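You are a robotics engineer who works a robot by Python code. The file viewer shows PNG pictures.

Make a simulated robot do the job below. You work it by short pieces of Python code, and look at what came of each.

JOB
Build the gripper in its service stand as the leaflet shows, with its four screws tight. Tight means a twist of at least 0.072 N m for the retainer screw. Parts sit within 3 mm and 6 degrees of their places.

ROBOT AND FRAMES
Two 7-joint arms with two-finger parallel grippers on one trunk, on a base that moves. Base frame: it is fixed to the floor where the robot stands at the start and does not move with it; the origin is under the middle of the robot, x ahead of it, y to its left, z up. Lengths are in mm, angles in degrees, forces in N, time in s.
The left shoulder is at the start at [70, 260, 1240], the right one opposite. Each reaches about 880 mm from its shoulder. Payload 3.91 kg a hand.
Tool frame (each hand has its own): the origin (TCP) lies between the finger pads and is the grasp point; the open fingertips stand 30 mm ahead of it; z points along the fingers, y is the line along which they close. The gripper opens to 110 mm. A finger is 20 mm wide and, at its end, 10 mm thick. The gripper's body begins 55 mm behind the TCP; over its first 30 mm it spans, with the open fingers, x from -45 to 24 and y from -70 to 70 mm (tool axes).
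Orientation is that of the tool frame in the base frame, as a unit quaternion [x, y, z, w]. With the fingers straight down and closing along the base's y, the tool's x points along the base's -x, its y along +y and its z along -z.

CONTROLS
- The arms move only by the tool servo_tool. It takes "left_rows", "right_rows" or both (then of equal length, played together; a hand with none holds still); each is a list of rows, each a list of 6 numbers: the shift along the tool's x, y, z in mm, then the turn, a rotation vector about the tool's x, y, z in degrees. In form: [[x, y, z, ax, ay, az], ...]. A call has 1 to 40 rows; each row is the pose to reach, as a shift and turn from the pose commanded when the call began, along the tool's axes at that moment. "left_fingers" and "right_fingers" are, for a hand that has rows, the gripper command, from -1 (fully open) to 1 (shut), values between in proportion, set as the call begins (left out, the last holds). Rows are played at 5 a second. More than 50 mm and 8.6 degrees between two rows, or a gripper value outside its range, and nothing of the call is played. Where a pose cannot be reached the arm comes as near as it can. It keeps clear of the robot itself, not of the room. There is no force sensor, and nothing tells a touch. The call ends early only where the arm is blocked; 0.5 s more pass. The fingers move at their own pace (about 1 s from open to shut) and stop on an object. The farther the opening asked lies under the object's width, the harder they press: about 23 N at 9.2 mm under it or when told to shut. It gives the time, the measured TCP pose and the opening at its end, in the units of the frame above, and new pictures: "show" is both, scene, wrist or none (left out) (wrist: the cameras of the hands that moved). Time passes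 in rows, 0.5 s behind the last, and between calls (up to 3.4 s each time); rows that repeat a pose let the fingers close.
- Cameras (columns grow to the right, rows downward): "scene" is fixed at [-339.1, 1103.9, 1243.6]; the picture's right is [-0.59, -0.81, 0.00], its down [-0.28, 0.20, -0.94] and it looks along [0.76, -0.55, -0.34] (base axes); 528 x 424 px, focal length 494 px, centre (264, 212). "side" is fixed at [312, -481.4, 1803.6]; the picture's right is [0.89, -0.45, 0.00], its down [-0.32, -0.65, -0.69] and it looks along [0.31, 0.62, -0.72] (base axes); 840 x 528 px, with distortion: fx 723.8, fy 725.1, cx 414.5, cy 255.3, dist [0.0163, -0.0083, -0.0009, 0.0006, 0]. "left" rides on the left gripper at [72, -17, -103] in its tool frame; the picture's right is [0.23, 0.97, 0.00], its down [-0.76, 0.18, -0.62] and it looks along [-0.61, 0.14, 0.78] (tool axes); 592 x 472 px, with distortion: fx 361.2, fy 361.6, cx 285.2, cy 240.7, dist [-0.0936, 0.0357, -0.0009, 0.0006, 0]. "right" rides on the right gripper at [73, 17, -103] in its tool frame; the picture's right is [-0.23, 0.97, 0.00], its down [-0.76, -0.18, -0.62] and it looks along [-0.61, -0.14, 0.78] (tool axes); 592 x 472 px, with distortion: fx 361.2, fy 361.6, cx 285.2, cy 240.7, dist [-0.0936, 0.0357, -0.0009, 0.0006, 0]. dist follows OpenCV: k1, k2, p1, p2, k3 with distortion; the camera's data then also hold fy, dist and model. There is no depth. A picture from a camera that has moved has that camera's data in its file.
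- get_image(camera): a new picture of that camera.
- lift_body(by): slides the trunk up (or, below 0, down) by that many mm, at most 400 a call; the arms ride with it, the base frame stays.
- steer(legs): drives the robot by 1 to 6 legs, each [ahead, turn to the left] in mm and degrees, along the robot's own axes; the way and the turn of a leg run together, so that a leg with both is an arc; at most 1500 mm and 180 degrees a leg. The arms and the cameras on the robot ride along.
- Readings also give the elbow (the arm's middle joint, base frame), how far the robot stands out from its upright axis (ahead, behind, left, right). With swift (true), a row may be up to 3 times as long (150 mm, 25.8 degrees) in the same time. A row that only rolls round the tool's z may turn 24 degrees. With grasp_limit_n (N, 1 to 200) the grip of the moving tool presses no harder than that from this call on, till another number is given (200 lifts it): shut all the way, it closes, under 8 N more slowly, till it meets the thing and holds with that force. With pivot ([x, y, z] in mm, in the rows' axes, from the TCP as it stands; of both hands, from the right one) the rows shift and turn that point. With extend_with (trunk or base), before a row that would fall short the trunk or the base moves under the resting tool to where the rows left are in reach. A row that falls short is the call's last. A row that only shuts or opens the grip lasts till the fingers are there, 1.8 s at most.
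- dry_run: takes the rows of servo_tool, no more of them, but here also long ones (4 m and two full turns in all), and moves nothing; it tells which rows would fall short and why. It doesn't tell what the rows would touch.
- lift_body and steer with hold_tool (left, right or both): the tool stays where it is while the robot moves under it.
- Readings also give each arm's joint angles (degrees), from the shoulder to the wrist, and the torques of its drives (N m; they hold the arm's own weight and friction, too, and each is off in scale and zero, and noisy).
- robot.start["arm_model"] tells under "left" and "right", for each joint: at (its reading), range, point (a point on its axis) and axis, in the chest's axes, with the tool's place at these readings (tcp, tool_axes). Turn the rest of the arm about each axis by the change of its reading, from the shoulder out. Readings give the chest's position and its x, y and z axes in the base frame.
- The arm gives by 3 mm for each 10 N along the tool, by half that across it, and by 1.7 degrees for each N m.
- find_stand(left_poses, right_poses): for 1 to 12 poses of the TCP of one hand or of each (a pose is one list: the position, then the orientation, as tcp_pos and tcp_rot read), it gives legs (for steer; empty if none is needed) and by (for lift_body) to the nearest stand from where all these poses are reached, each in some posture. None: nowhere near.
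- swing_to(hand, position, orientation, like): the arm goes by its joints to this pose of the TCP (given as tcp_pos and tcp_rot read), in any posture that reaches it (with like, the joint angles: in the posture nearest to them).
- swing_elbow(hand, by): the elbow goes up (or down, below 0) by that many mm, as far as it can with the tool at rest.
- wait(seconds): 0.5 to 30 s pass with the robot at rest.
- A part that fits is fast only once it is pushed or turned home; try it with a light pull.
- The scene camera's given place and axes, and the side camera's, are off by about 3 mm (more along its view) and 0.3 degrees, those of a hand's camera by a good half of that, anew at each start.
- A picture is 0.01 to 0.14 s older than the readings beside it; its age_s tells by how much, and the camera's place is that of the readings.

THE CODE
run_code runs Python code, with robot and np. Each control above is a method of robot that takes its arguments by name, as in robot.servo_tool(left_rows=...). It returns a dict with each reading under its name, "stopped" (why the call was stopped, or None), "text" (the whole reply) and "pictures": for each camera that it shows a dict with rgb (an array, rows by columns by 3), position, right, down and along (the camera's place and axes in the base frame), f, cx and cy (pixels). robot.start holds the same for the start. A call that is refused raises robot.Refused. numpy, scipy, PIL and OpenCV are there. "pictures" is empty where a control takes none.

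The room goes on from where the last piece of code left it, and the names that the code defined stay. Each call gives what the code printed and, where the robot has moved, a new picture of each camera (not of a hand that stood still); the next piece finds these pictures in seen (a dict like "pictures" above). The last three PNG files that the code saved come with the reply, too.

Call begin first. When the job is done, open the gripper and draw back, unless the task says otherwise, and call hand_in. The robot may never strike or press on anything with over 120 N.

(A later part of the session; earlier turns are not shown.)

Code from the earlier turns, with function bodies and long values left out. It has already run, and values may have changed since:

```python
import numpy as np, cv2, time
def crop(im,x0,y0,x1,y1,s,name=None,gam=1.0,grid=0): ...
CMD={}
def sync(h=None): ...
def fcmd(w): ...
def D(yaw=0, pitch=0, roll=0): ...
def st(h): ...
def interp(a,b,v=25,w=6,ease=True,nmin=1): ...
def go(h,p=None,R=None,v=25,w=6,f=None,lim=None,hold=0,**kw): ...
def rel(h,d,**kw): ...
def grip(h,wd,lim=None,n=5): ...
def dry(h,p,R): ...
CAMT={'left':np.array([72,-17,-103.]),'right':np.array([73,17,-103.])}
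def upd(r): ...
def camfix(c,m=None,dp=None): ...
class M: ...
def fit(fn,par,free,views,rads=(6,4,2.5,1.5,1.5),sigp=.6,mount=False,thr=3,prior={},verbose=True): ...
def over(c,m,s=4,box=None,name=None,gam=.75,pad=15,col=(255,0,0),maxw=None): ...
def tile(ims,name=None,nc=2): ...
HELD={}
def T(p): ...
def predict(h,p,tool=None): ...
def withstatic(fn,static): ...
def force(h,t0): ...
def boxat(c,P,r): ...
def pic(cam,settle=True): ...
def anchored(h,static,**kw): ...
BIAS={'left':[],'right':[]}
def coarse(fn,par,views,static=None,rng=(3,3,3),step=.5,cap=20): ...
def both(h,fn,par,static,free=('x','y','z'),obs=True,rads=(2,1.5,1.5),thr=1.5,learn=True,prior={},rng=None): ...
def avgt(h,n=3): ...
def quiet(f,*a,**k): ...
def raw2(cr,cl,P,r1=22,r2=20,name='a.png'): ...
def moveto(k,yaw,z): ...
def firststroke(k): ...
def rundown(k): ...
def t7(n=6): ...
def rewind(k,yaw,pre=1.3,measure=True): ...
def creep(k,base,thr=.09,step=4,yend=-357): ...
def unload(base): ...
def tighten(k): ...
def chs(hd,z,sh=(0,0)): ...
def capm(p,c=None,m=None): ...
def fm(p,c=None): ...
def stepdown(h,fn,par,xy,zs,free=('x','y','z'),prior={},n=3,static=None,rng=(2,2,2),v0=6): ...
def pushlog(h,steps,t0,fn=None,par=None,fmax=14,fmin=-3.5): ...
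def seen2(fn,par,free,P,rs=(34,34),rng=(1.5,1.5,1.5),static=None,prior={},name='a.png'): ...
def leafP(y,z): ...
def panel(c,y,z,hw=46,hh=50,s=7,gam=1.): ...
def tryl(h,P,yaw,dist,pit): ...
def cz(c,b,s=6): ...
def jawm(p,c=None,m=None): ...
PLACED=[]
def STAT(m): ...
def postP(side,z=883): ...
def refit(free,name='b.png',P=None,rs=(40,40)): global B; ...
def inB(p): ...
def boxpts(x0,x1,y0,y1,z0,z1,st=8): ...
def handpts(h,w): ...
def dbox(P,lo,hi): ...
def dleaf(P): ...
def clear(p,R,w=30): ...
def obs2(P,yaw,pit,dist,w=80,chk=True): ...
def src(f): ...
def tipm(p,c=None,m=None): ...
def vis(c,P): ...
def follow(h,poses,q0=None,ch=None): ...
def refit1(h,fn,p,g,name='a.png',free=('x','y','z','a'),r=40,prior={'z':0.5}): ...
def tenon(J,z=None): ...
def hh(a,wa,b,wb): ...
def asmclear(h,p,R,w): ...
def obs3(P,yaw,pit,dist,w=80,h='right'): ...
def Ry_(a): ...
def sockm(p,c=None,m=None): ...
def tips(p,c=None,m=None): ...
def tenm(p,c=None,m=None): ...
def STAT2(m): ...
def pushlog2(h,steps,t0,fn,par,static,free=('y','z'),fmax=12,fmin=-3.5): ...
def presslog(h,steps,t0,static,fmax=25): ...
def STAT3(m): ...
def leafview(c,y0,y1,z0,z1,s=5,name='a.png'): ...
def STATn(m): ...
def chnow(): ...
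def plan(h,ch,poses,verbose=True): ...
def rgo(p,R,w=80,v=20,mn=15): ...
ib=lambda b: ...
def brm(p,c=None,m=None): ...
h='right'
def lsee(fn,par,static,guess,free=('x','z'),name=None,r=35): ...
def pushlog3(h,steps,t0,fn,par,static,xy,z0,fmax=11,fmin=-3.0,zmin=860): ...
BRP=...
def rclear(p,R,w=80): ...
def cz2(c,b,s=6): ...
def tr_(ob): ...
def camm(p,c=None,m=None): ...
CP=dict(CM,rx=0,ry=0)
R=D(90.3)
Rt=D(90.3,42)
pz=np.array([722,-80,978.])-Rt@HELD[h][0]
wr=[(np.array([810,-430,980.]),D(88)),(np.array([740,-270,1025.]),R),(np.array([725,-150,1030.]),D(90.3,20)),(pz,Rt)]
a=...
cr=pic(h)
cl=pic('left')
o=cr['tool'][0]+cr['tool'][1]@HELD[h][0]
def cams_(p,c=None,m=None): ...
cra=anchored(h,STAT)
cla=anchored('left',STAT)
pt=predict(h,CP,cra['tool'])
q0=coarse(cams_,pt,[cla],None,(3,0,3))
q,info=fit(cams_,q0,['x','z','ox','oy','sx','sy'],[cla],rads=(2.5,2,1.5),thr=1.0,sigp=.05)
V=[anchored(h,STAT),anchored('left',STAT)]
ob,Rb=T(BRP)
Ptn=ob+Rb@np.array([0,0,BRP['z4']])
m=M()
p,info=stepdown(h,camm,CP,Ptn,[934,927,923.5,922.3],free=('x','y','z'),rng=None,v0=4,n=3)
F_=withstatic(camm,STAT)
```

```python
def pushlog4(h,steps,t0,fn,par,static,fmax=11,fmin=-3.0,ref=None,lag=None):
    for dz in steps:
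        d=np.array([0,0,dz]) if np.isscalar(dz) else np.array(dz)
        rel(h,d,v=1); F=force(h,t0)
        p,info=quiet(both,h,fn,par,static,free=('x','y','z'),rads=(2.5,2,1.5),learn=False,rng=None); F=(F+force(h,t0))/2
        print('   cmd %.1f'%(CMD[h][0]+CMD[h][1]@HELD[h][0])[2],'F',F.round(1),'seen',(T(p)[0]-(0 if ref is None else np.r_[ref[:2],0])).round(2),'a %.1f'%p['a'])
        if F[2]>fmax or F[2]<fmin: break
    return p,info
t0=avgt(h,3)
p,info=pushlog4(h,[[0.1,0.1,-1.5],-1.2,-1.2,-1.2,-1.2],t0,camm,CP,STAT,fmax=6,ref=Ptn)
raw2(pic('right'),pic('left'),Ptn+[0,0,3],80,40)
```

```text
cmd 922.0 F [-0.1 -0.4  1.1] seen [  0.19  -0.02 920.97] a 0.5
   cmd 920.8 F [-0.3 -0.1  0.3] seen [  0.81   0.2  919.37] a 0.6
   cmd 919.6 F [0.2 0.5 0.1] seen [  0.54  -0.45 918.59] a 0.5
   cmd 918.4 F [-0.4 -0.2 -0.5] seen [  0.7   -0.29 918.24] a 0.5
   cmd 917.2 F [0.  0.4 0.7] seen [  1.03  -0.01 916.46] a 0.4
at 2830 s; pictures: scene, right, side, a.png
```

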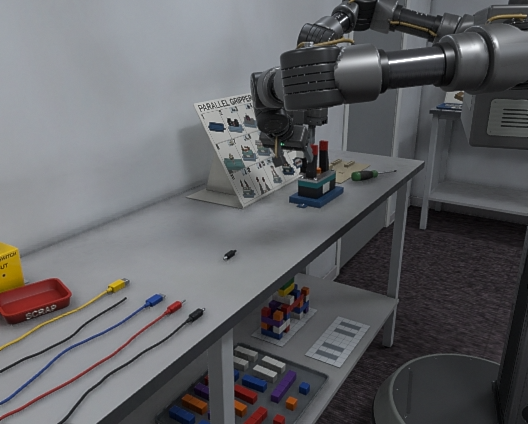

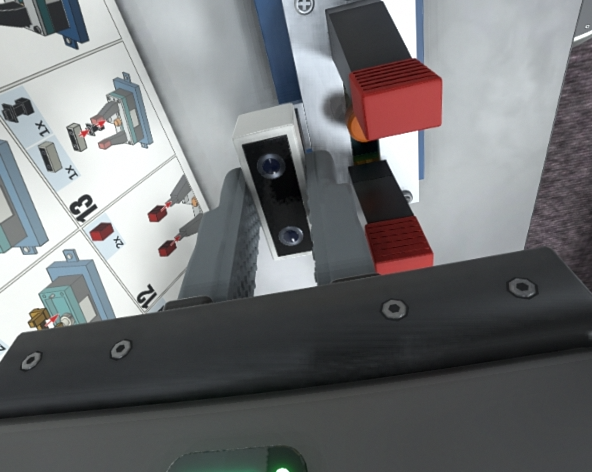

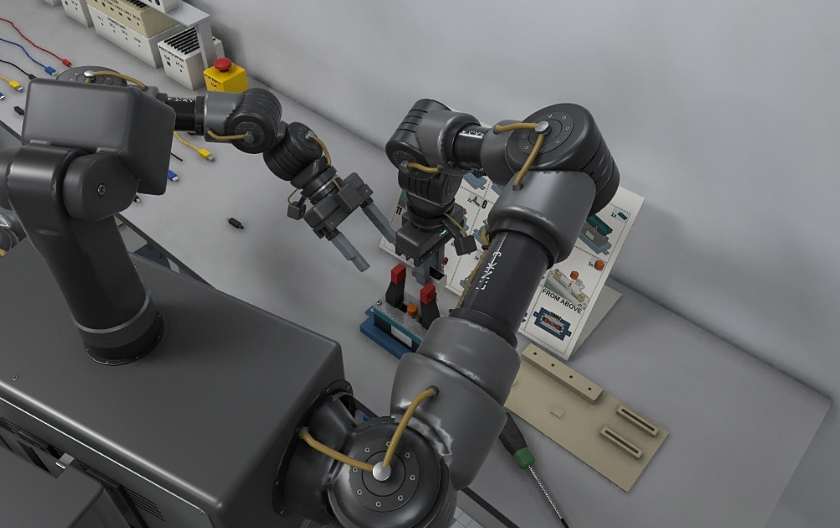

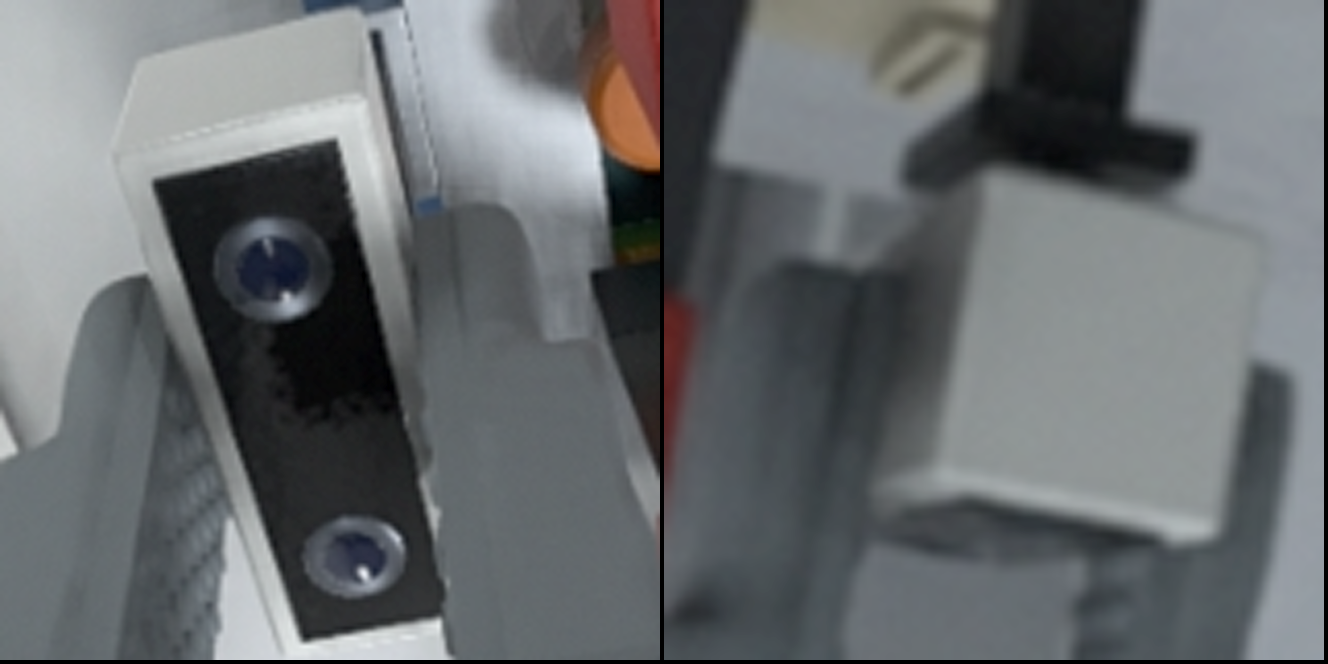

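```python
p,info=pushlog4(h,[[-0.6,0,-2],-2,-1.5,-1.5,-1.5,-1.5,-1.5,-1.5,-1],t0,camm,CP,STAT,fmax=11,ref=Ptn)
print(BRP['z']+BRP['z3'])
raw2(pic('right'),pic('left'),Ptn+[0,0,-3],80,40)
```

```text
cmd 915.2 F [ 0.6 -0.3  0.9] seen [ -0.49   0.26 914.36] a 0.6
   cmd 913.2 F [-0.2  0.   0.7] seen [ -0.33   0.34 912.91] a 0.5
   cmd 911.7 F [-0.5 -0.4  0.5] seen [ -0.46   0.41 911.2 ] a 0.4
   cmd 910.2 F [-0.2 -0.8  5.4] seen [ -0.16   0.39 911.26] a 0.4
   cmd 908.7 F [ 1.3 -2.7  7.4] seen [ -0.15   0.5  911.27] a 0.4
   cmd 907.2 F [ 2.4 -0.3 10.6] seen [ -0.17   0.39 911.32] a 0.4
   cmd 905.7 F [ 2.7 -1.  16.8] seen [  0.01   0.49 911.36] a 0.5
909.9654112119342
at 2843 s; pictures: scene, right, side, a.png
```

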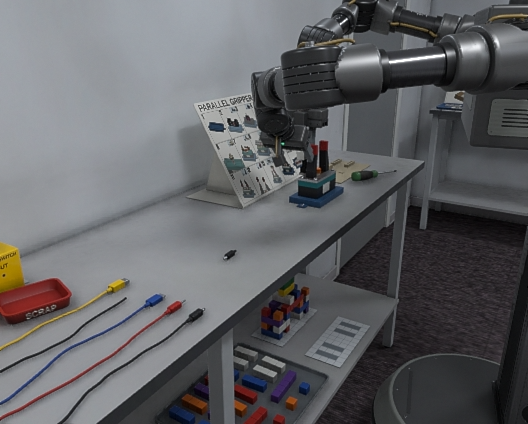

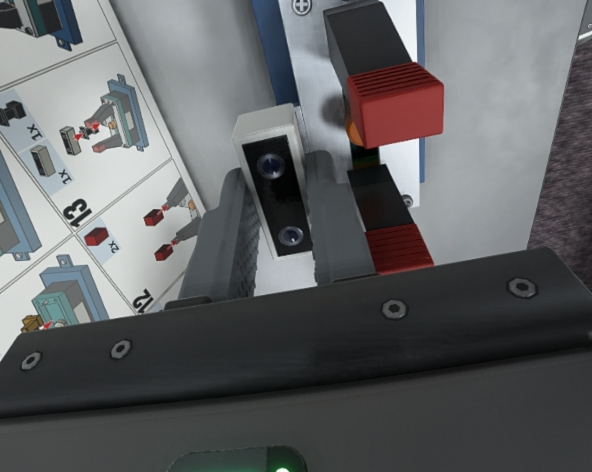

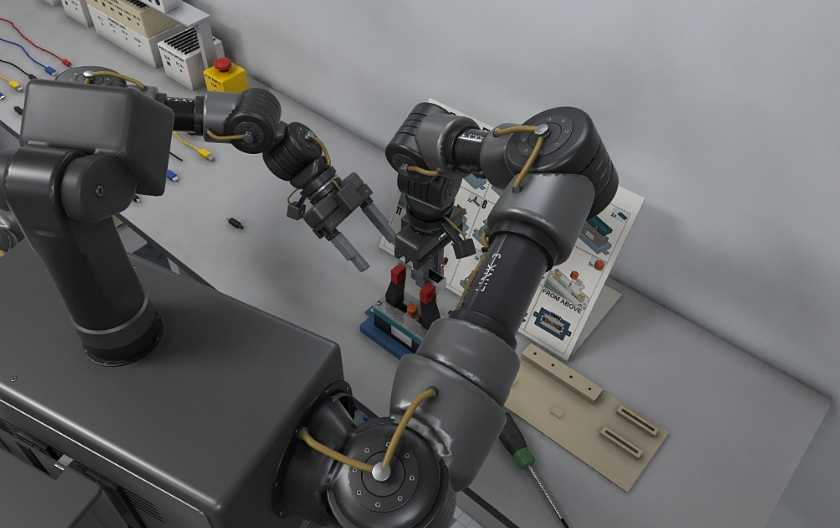

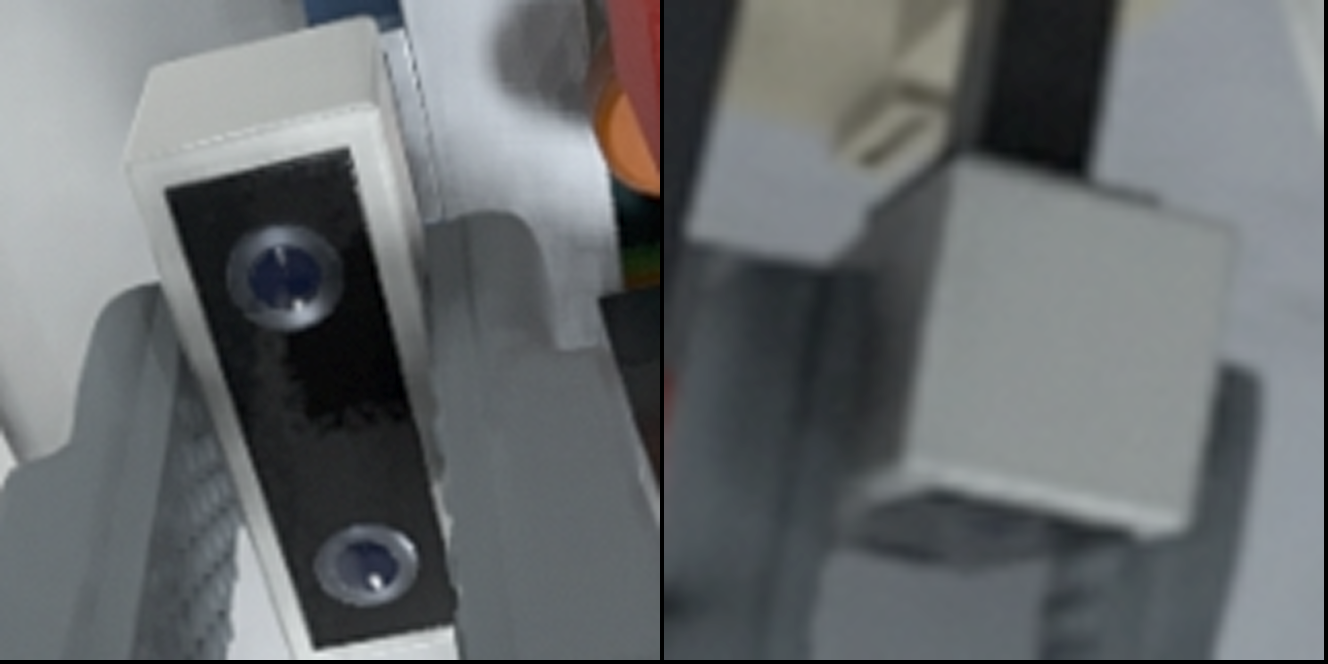

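```python
p,info=pushlog4(h,[3,2,1,0.7,0.6,0.6],t0,camm,CP,STAT,fmax=20,fmin=-2.5,ref=Ptn)
F_=withstatic(camm,STAT)
tile([over(c,F_(p),s=s_,box=boxat(c,Ptn+[0,0,-12],r_),gam=.7) for c,s_,r_ in zip(info['cams'],(3,6),(115,58))],'a.png')
```

```text
cmd 908.7 F [ 2.4 -0.6  8.7] seen [  0.02   0.45 911.35] a 0.5
   cmd 910.7 F [ 0.1 -0.2  2.2] seen [  0.     0.46 911.38] a 0.5
   cmd 911.7 F [ 0.2 -0.4  0.1] seen [ -0.09   0.55 911.3 ] a 0.5
   cmd 912.4 F [ 2.2  1.2 -3. ] seen [ -0.13   0.49 911.37] a 0.5
at 2849 s; pictures: scene, side, a.png
```

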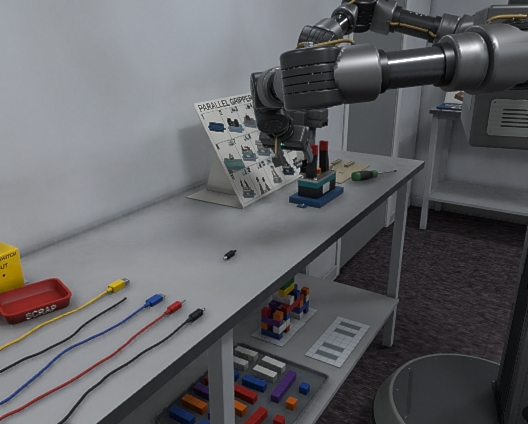

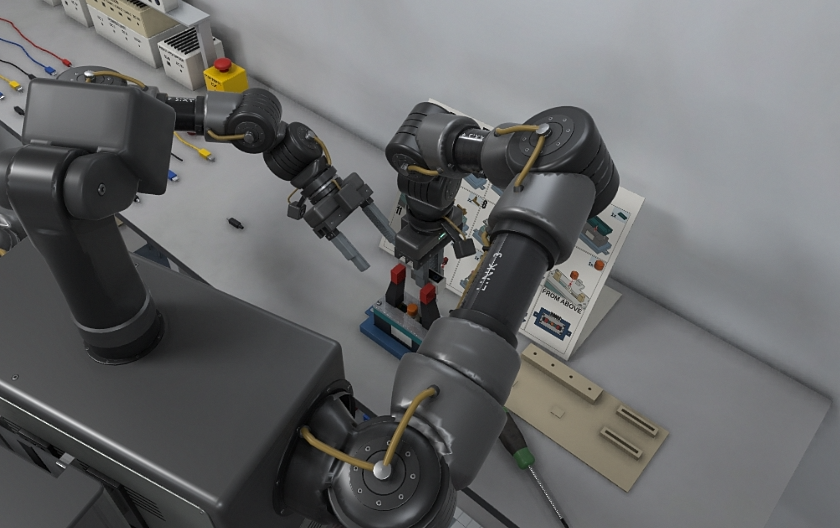

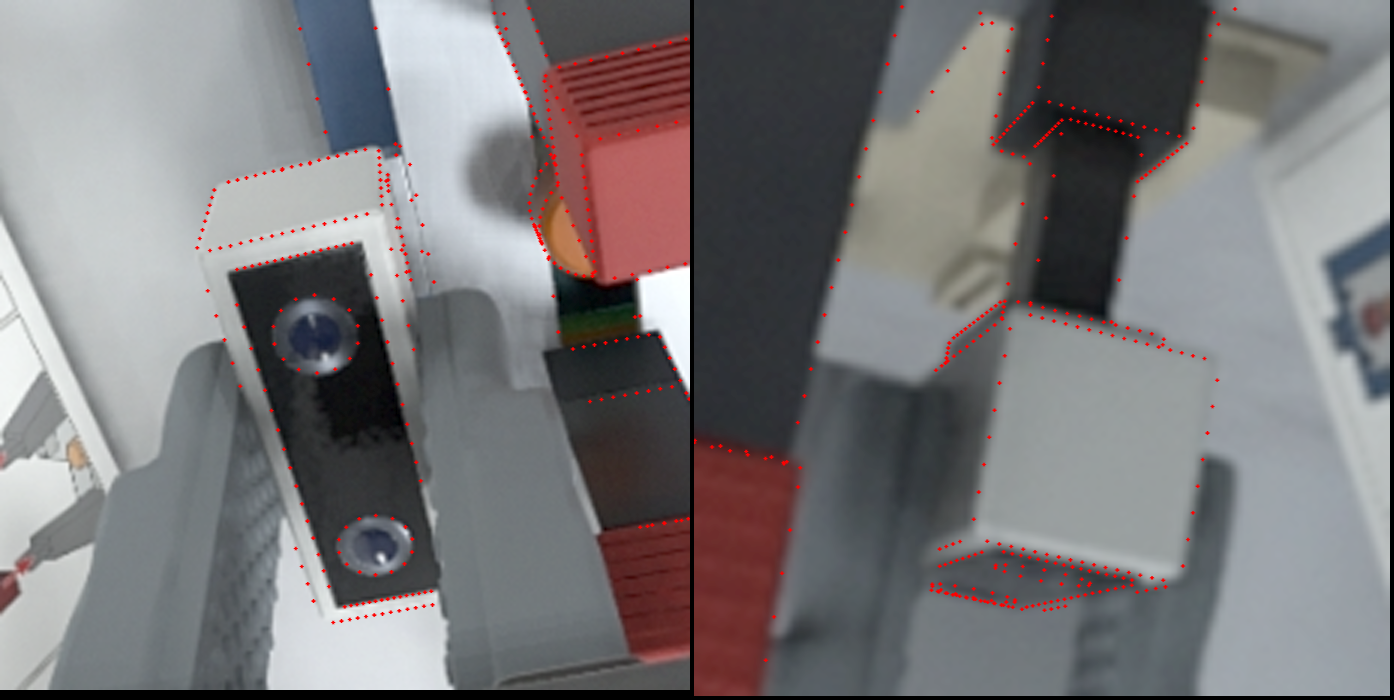

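```python
p,info=pushlog4(h,[-2,-2,-1.5],t0,camm,CP,STAT,fmax=9,fmin=-9,ref=Ptn)
p,info=pushlog4(h,[2.5,1],t0,camm,CP,STAT,fmax=20,fmin=2.5,ref=Ptn)
grip(h,26); grip(h,32); st(h)
rel(h,[0,0,15],v=5); rel(h,[0,0,30],v=10); st(h)
CMP=seen2(camm,dict(CP,x=Ptn[0],y=Ptn[1],z=910.3,a=0.4),('x','y','z','a','rx','ry'),Ptn+[0,0,0],rs=(60,80),prior={'a':2,'rx':1,'ry':1}); print(inB(CMP))
```

```text
cmd 910.4 F [ 0.5 -0.1  4.3] seen [ -0.06   0.48 911.26] a 0.5
   cmd 908.4 F [-0.1 -0.9 10.2] seen [ -0.05   0.46 911.3 ] a 0.4
   cmd 910.9 F [-1.2  0.8  2.7] seen [  0.01   0.37 911.29] a 0.5
   cmd 911.9 F [0.3 0.1 0.6] seen [ -0.03   0.43 911.29] a 0.5
right p [714.5 -63.  945.7] ypr [90.4  0.  -0.3] w 32.3 | err [-2.1 -1.1 -1.7] [ 0.  -0.3  0.1] q [ 107.    6. -117.   92.  -64.   16.   99.] stop None
right p [715.2 -60.8 993. ] ypr [90.4  0.  -0.3] w 32.3 | err [-1.4  1.1  0.6] [ 0.  -0.3  0.1] q [ 112.    6. -115.   93.  -66.   20.  100.] stop None
  coarse [0. 0. 1.]
x=716.13(0.11) y=-62.77(0.11) z=911.08(0.10) a=0.48(0.17) rx=-0.49(0.16) ry=0.64(0.30) | n 1310 med 0.36
[ 41.01   0.08 911.08]
at 2862 s; pictures: scene, right, side, a.png
```

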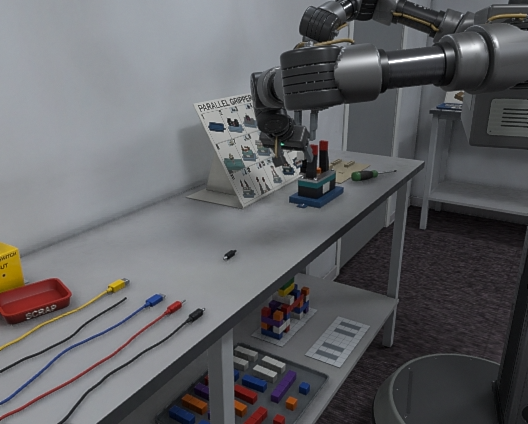

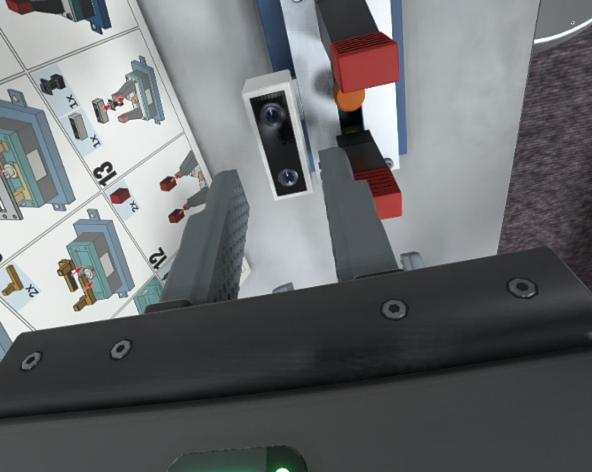

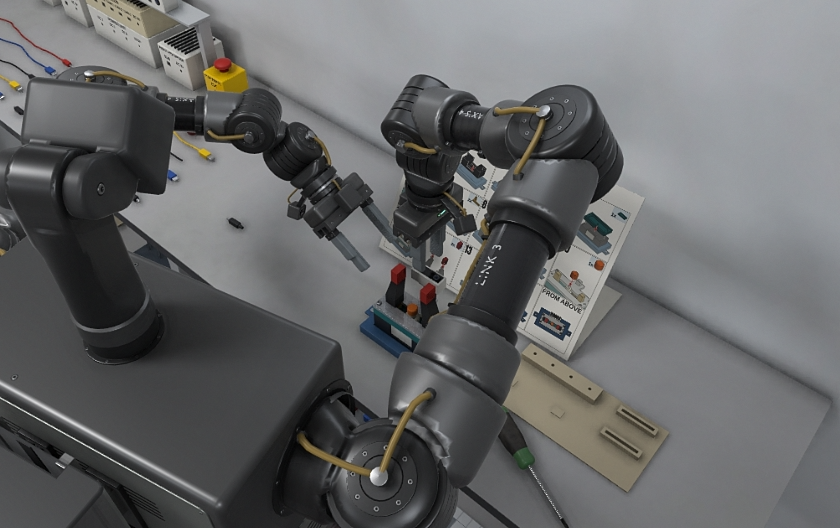

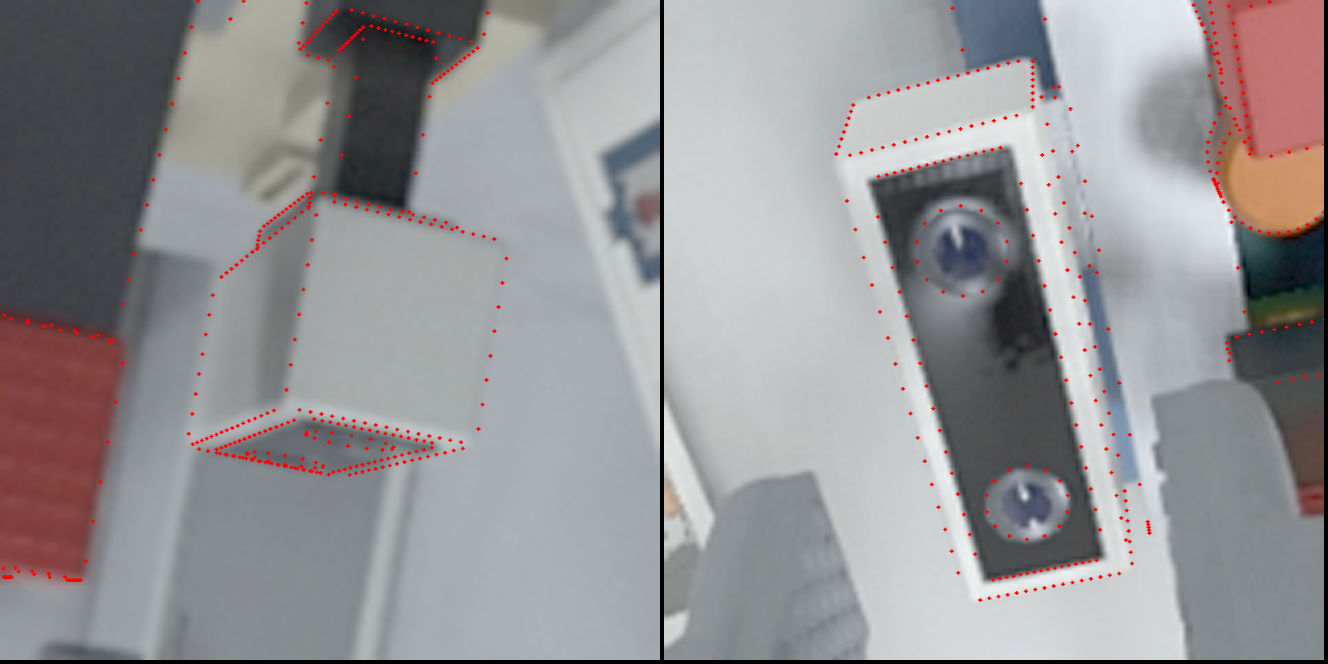

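```python
PLACED.append((camm,CMP))
rel(h,[0,0,35],v=15)
go('left',np.array([685,120,1010.]),D(-83,40),v=15); go('left',np.array([620,190,1060.]),D(-115,10),v=20); st('left')
def asmclear(h,p,R,w):
    P=p+handpts(h,w)@R.T
    return min(dbox(P,[663,-116,800],[687,-86,957]),dbox(P,[663,-41,800],[687,-11,957]),dbox(P,[640,-130,800],[728,4,888]),dbox(P,[703,-94,800],[729,-32,935]),dbox(P,[626,-145,800],[724,20,820]))
R=D(14,55); pf=np.array([478,-72,911.])-R@CAMT[h]; print(pf)
wr=[(np.array([620,-150,1035.]),D(65,10)),(np.array([565,-100,1000.]),D(25,45)),(pf+[-15,0,30],R),(pf,R)]
a=CMD[h]
for b in wr:
    print('asm %.0f table %.0f hh %.0f'%(min(asmclear(h,*a_,90) for a_ in interp(a,b,10,5)),(b[0]+handpts(h,90)@b[1].T)[:,2].min()-800,hh(CMD['left'],70,b,90))); a=b
follow(h,wr)
```

```text
left p [ 622.   191.1 1056.7] ypr [-115.    10.2    0.1] w 70.1 | err [ 2.   1.1 -3.3] [-0.2  0.   0. ] q [ 117.   31. -111.  105.  -72.   29.   36.] stop None
[604.81965704 -57.77623549 911.46063522]
asm 42 table 204 hh 239
asm 53 table 172 hh 216
asm 29 table 112 hh 182
asm 2 table 82 hh 181
   [ 620. -150. 1035.] [ 117.   25. -105.  132.  -65.    8.  146.] err 0.00
   [ 565. -100. 1000.] [ 125.    4. -146.  143.  -13.  -50.  171.] err 76.86
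   [590. -58. 941.] [  93.   -6. -146.  136.   59. -114.   99.] err 14.15
   [605. -58. 911.] [  66.   13. -112.  130.   14. -114.   99.] err 2.98
at 2868 s; pictures: scene, right, left, side
```

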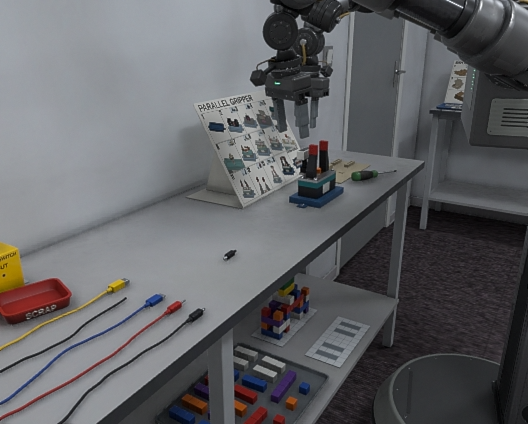

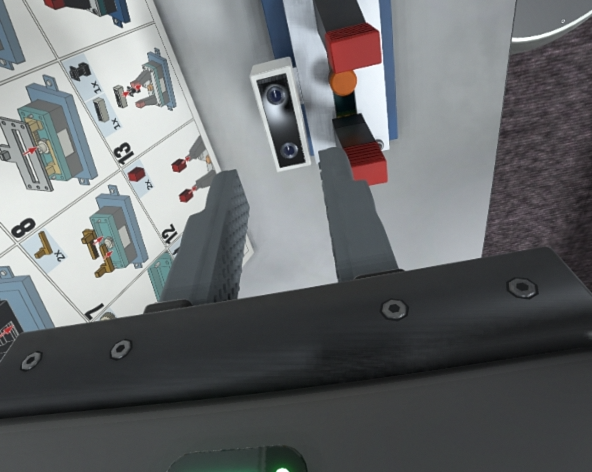

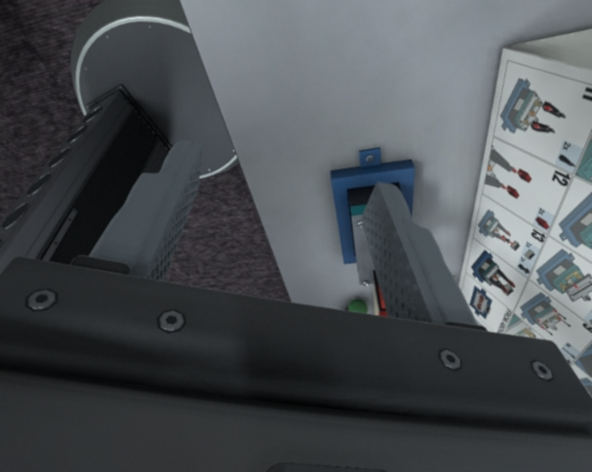

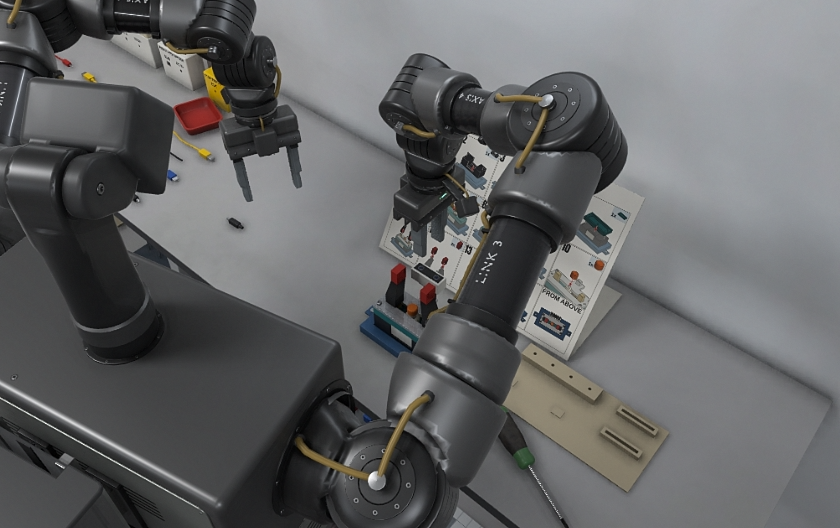

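```python
R=D(84,52); pf=np.array([660,-290,910.])-R@CAMT[h]; print(pf)
wr=[(np.array([700,-200,1030.]),D(88,10)),(pf+[0,-20,50],D(85,42)),(pf,R)]
a=CMD[h]
for b in wr:
    P_=b[0]+handpts(h,70)@b[1].T
    print('asm %.0f table %.0f leaf %.0f'%(min(asmclear(h,*a_,70 if a is not CMD[h] else 32) for a_ in interp(a,b,10,5)),P_[:,2].min()-800,dleaf(P_)),dry(h,*b)[:30]); a=b
follow(h,wr)
```

```text
[ 689.99331013 -166.11211985  903.83983983]
asm 41 table 199 leaf 149 every row is in reach
asm 40 table 125 leaf 120 every row is in reach
asm 5 table 77 leaf 95 every row is in reach
   [ 700. -200. 1030.] [ 117.   35. -113.  117.  -64.   15.   99.] err 0.00
   [ 690. -186.  954.] [  95.   54. -111.  123.  -33.   -2.   83.] err 0.00
   [ 690. -166.  904.] [  82.   54. -111.  119.  -16.   -4.   72.] err 0.00
at 2868 s; pictures: scene, side
```

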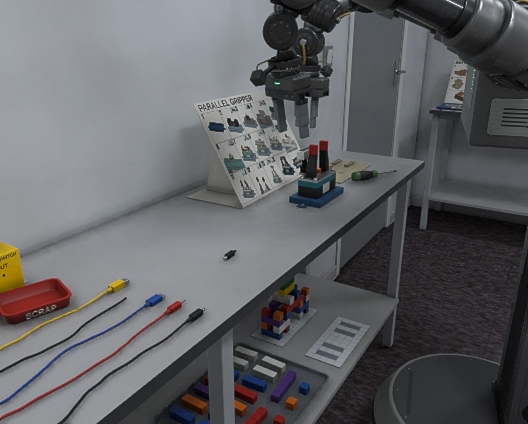

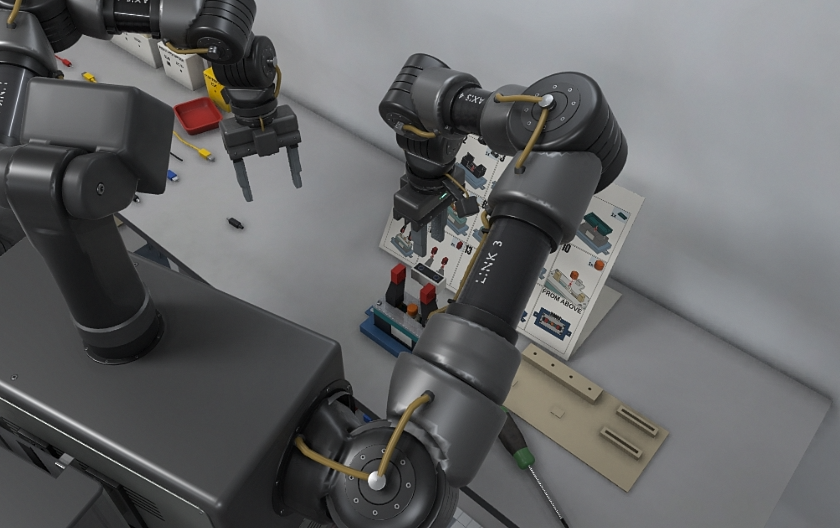

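```python
pf=pf+[0,-25,0]
wr=[(np.array([700,-200,1030.]),D(88,10)),(pf+[0,-10,50],D(85,42)),(pf,R)]
print(min(asmclear(h,*a_,70) for a_ in interp(wr[1],wr[2],10,5)))
go(h,*wr[0],v=20); go(h,*wr[1],v=15,f=fcmd(70)); go(h,*wr[2],v=10); st(h)
c=anchored(h,STAT); print(c['position'])
m=M(); STAT(m)
tile([crop(c,*boxat(c,np.array([716,-63,905.]),40),8,gam=.7),over(c,m,s=8,box=boxat(c,np.array([716,-63,905.]),40),gam=.7)],'a.png')
```

```text
26.771824091486522
right p [ 688.9 -192.9  903.8] ypr [84.3 52.  -0.1] w 70.5 | err [-1.1 -1.8 -0. ] [-0.1 -0.   0.2] q [  81.   58. -110.  119.  -17.   -1.   69.] stop None
[ 660.10235244 -317.12157551  909.67549286]
at 2875 s; pictures: scene, right, side, a.png
```

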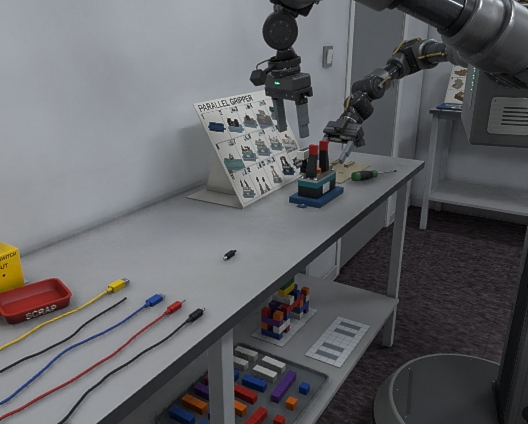

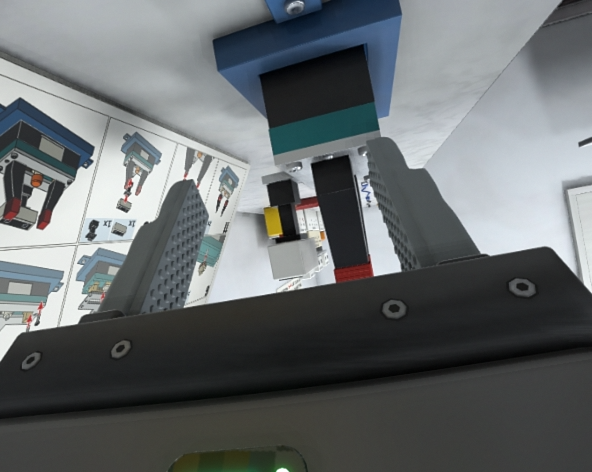

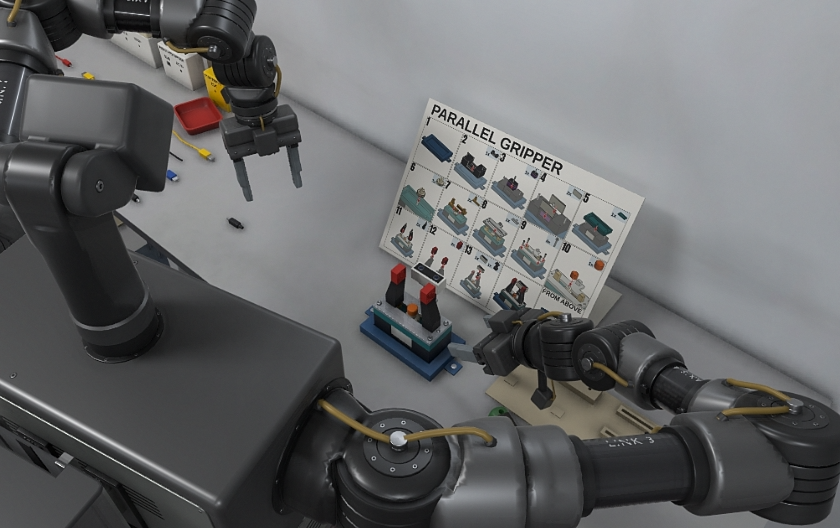

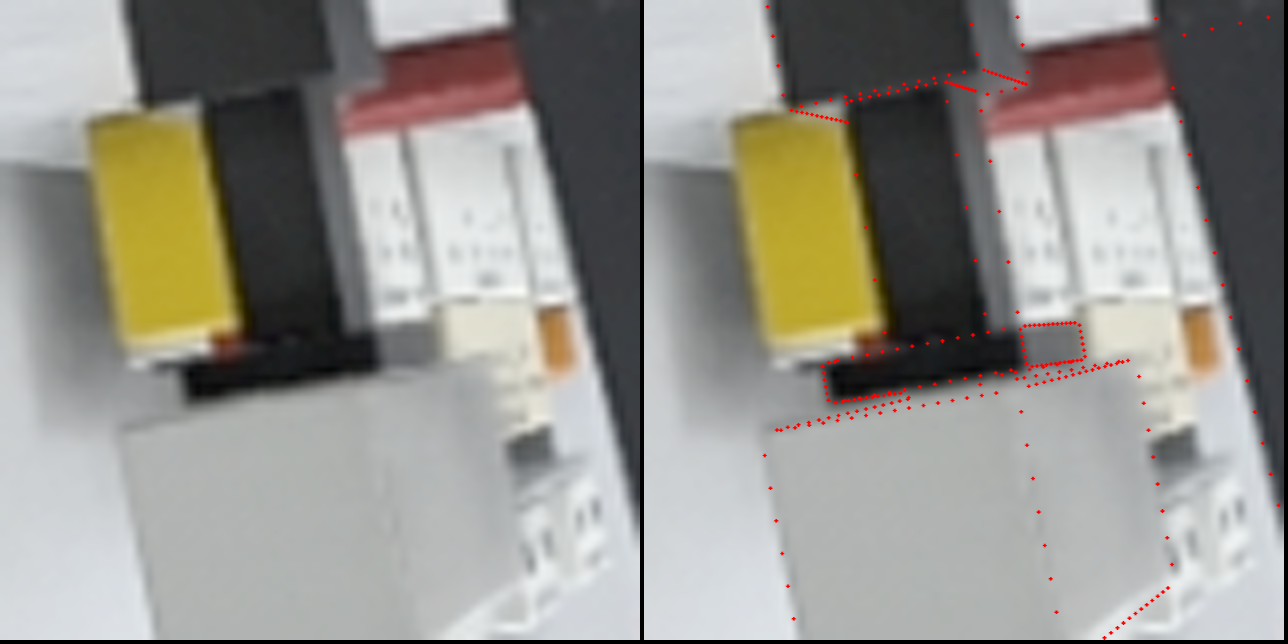

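```python
c_side=c
go(h,pf+[0,-10,60],D(85,42),v=12); go(h,np.array([690,-170,1040.]),D(88,10),v=15)
R=D(90.3,0); go(h,np.array([690,-25,1030.]),R,v=15,f=fcmd(100)); st(h)
c=anchored(h,STAT); m=M(); STAT(m)
over(c,m,s=4,name='b.png',gam=.8)
crop(c,*boxat(c,np.array([685,-63,890.]),125),5,name='a.png',gam=.9);
```

```text
right p [ 688.3  -24.  1030. ] ypr [90.6  0.  -0.3] w 100.3 | err [-1.7  1.  -0. ] [ 0.  -0.3  0.3] q [ 114.    2. -110.   92.  -70.   23.  103.] stop None
at 2883 s; pictures: scene, right, side, b.png, a.png
```

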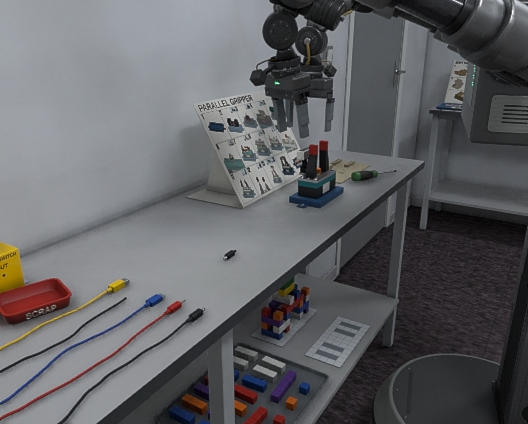

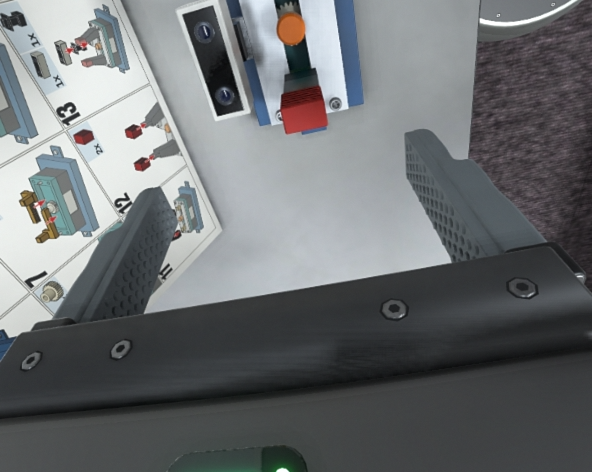

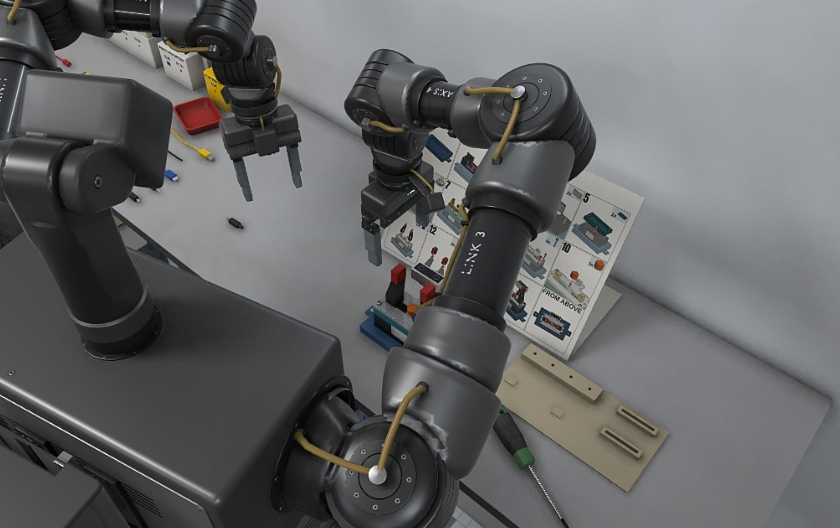

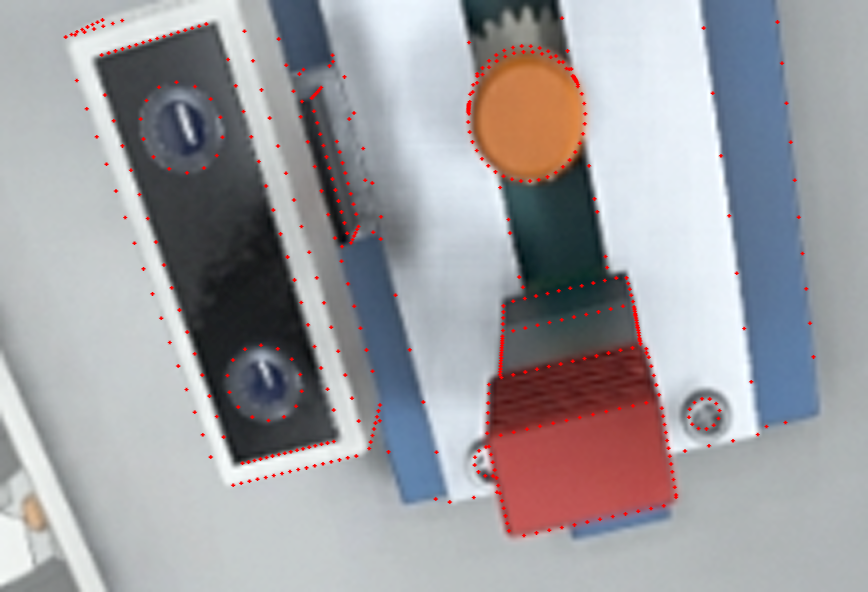

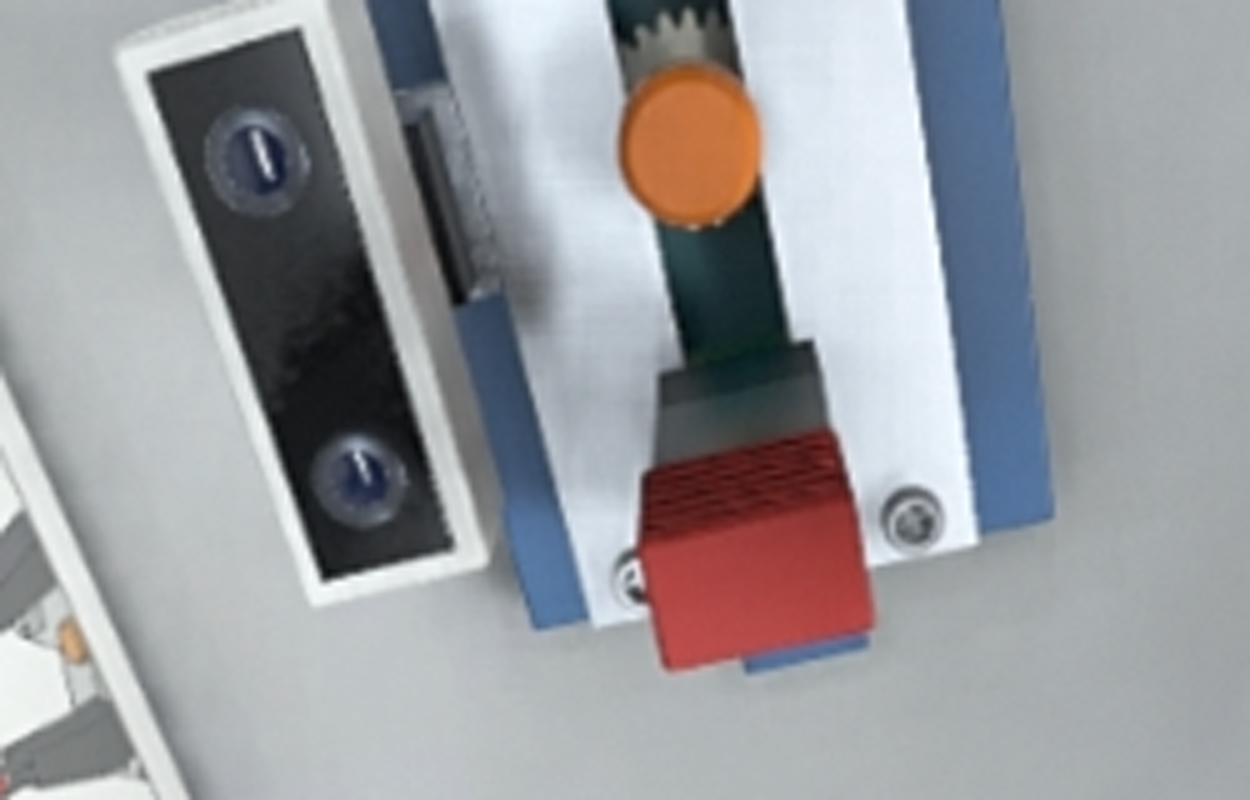

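```python
wr=[(np.array([650,-120,1050.]),D(75,10)),(np.array([600,-150,1010.]),D(55,25))]
follow(h,wr); print([round(asmclear(h,*b,100)) for b in wr])
for b in wr: go(h,*b,v=15)
c=anchored(h,STAT); im1=crop(c,*boxat(c,np.array([680,-63,880.]),115),4,gam=.85)[::-1,::-1]
from PIL import Image
Image.fromarray(np.ascontiguousarray(im1)).save('a.png')
wr=[(np.array([560,-260,1080.]),D(70,10))]; wl=[(np.array([540,230,1090.]),D(-140,5))]
follow(h,wr); follow('left',wl)
go(h,*wr[0],f=-1); go('left',*wl[0],f=-1); st(h); st('left')
def rawpic(n):
    r=robot.get_image(camera=n); return r['pictures'][n]['rgb']
print(robot.start['pictures'].keys())
s0=robot.start['pictures']
Image.fromarray(np.vstack([s0['side']['rgb'],rawpic('side')])).save('b.png')
Image.fromarray(cv2.resize(np.hstack([s0['scene']['rgb'],rawpic('scene')]),None,fx=1.35,fy=1.35,interpolation=cv2.INTER_CUBIC)).save('c.png')
```

```text
[ 650. -120. 1050.] [ 115.   23. -103.  121.  -67.   12.  129.] err 0.00
   [ 600. -150. 1010.] [ 136.   10. -146.  143.  -20.  -22.  157.] err 2.67
[66, 55]
   [ 560. -260. 1080.] [ 152.   28. -146.  143.  -32.   19.  133.] err 24.19
   [ 540.  230. 1090.] [ 126.   39. -111.  123.  -76.   29.   18.] err 0.00
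DRY right hand would fall short: row 1, 2, 3, 4, 5, 6, 7, 8 (row 1: joint 3, 4 at its end (1 is at the shoulder); short by 9.0 mm and 1.0 degrees; the last pose is in reach with the trunk moved by -100.0 mm; with extend_with the robot looks for a place from which the rows are in reach)
Traceback (most recent call last):
  File "code289", line 9, in <module>
    go(h,*wr[0],f=-1); go('left',*wl[0],f=-1); st(h); st('left')
    ~~^^^^^^^^^^^^^^^
RuntimeError: dry
at 2888 s; pictures: scene, right, side, a.png
```

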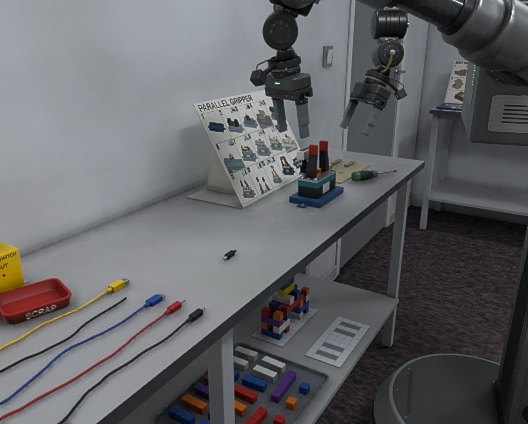

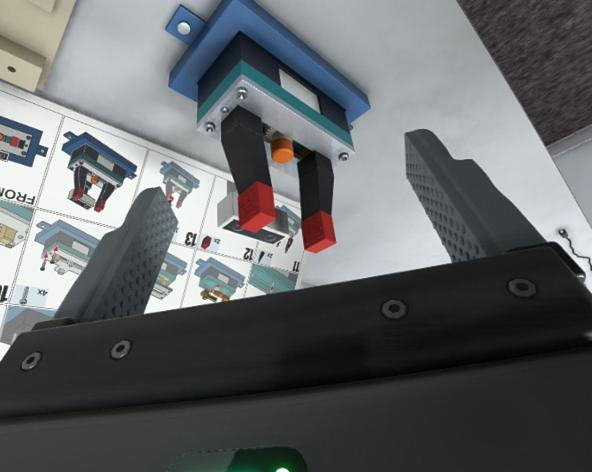

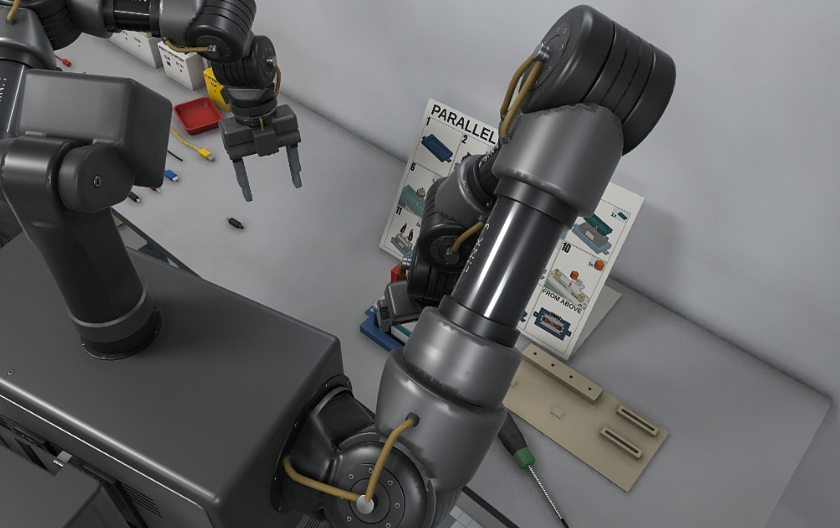

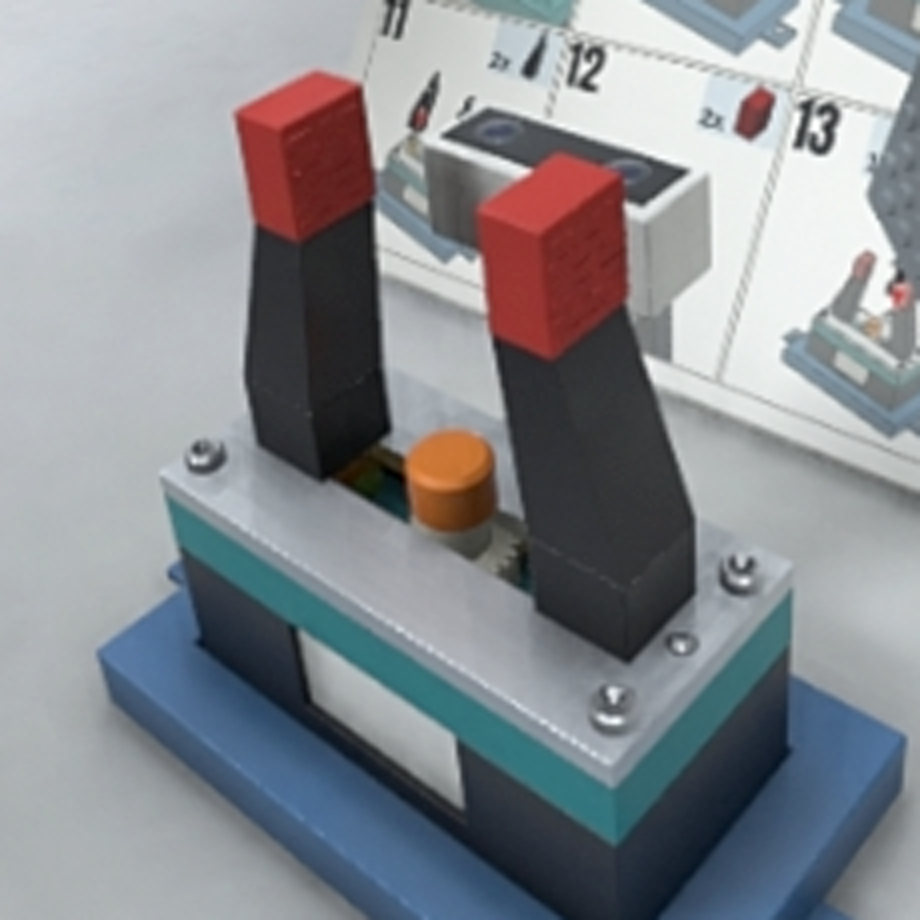

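```python
wr=[(np.array([625,-200,1040.]),D(72,10)),(np.array([660,-330,1060.]),D(85,0))]
follow(h,wr); print([round(asmclear(h,*b,110)) for b in wr])
for b in wr: go(h,*b,v=15,f=-1)
go('left',*wl[0],f=-1); st(h); st('left')
r=upd(robot.steer(legs=[[-170,0]])); sync(); print(r['stopped'],chnow()); st(h); st('left')
def rawpic(n):
    r=robot.get_image(camera=n); return r['pictures'][n]['rgb']
s0=robot.start['pictures']; print(s0.keys())
Image.fromarray(np.vstack([s0['side']['rgb'],rawpic('side')])).save('b.png')
Image.fromarray(cv2.resize(np.hstack([s0['scene']['rgb'],rawpic('scene')]),None,fx=1.35,fy=1.35,interpolation=cv2.INTER_CUBIC)).save('c.png')
```

```text
[ 625. -200. 1040.] [ 141.   19. -146.  135.  -28.    8.  132.] err 0.00
   [ 660. -330. 1060.] [ 144.   37. -146.  130.  -52.   20.   98.] err 0.00
[103, 220]
right p [ 658.7 -331.  1058.4] ypr [85.   0.1 -0.1] w 110.2 | err [-1.3 -1.  -1.6] [ 0.1 -0.1  0. ] q [ 133.   45. -126.  130.  -69.   20.   98.] stop None
left p [ 539.2  231.2 1088.9] ypr [-140.1    4.9    0.4] w 109.8 | err [-0.8  1.2 -1.1] [-0.2 -0.3 -0.1] q [ 128.   39. -114.  124.  -73.   29.   18.] stop None
None (array([  17.04429526, -163.8588783 , 1210.4       ]), np.float64(13.879712970785858))
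right p [ 491.7 -370.2 1058.6] ypr [85. -0.  0.] w 110.2 | err [0. 0. 0.] [0. 0. 0.] q [ 133.   45. -126.  130.  -69.   20.   98.] stop None
left p [ 370.1  191.1 1087.9] ypr [-139.8    5.1    0.1] w 109.8 | err [0. 0. 0.] [0. 0. 0.] q [ 128.   39. -114.  123.  -73.   29.   18.] stop None
dict_keys(['scene', 'right', 'left', 'side'])
at 2896 s; pictures: scene, right, left, side, b.png, c.png
```

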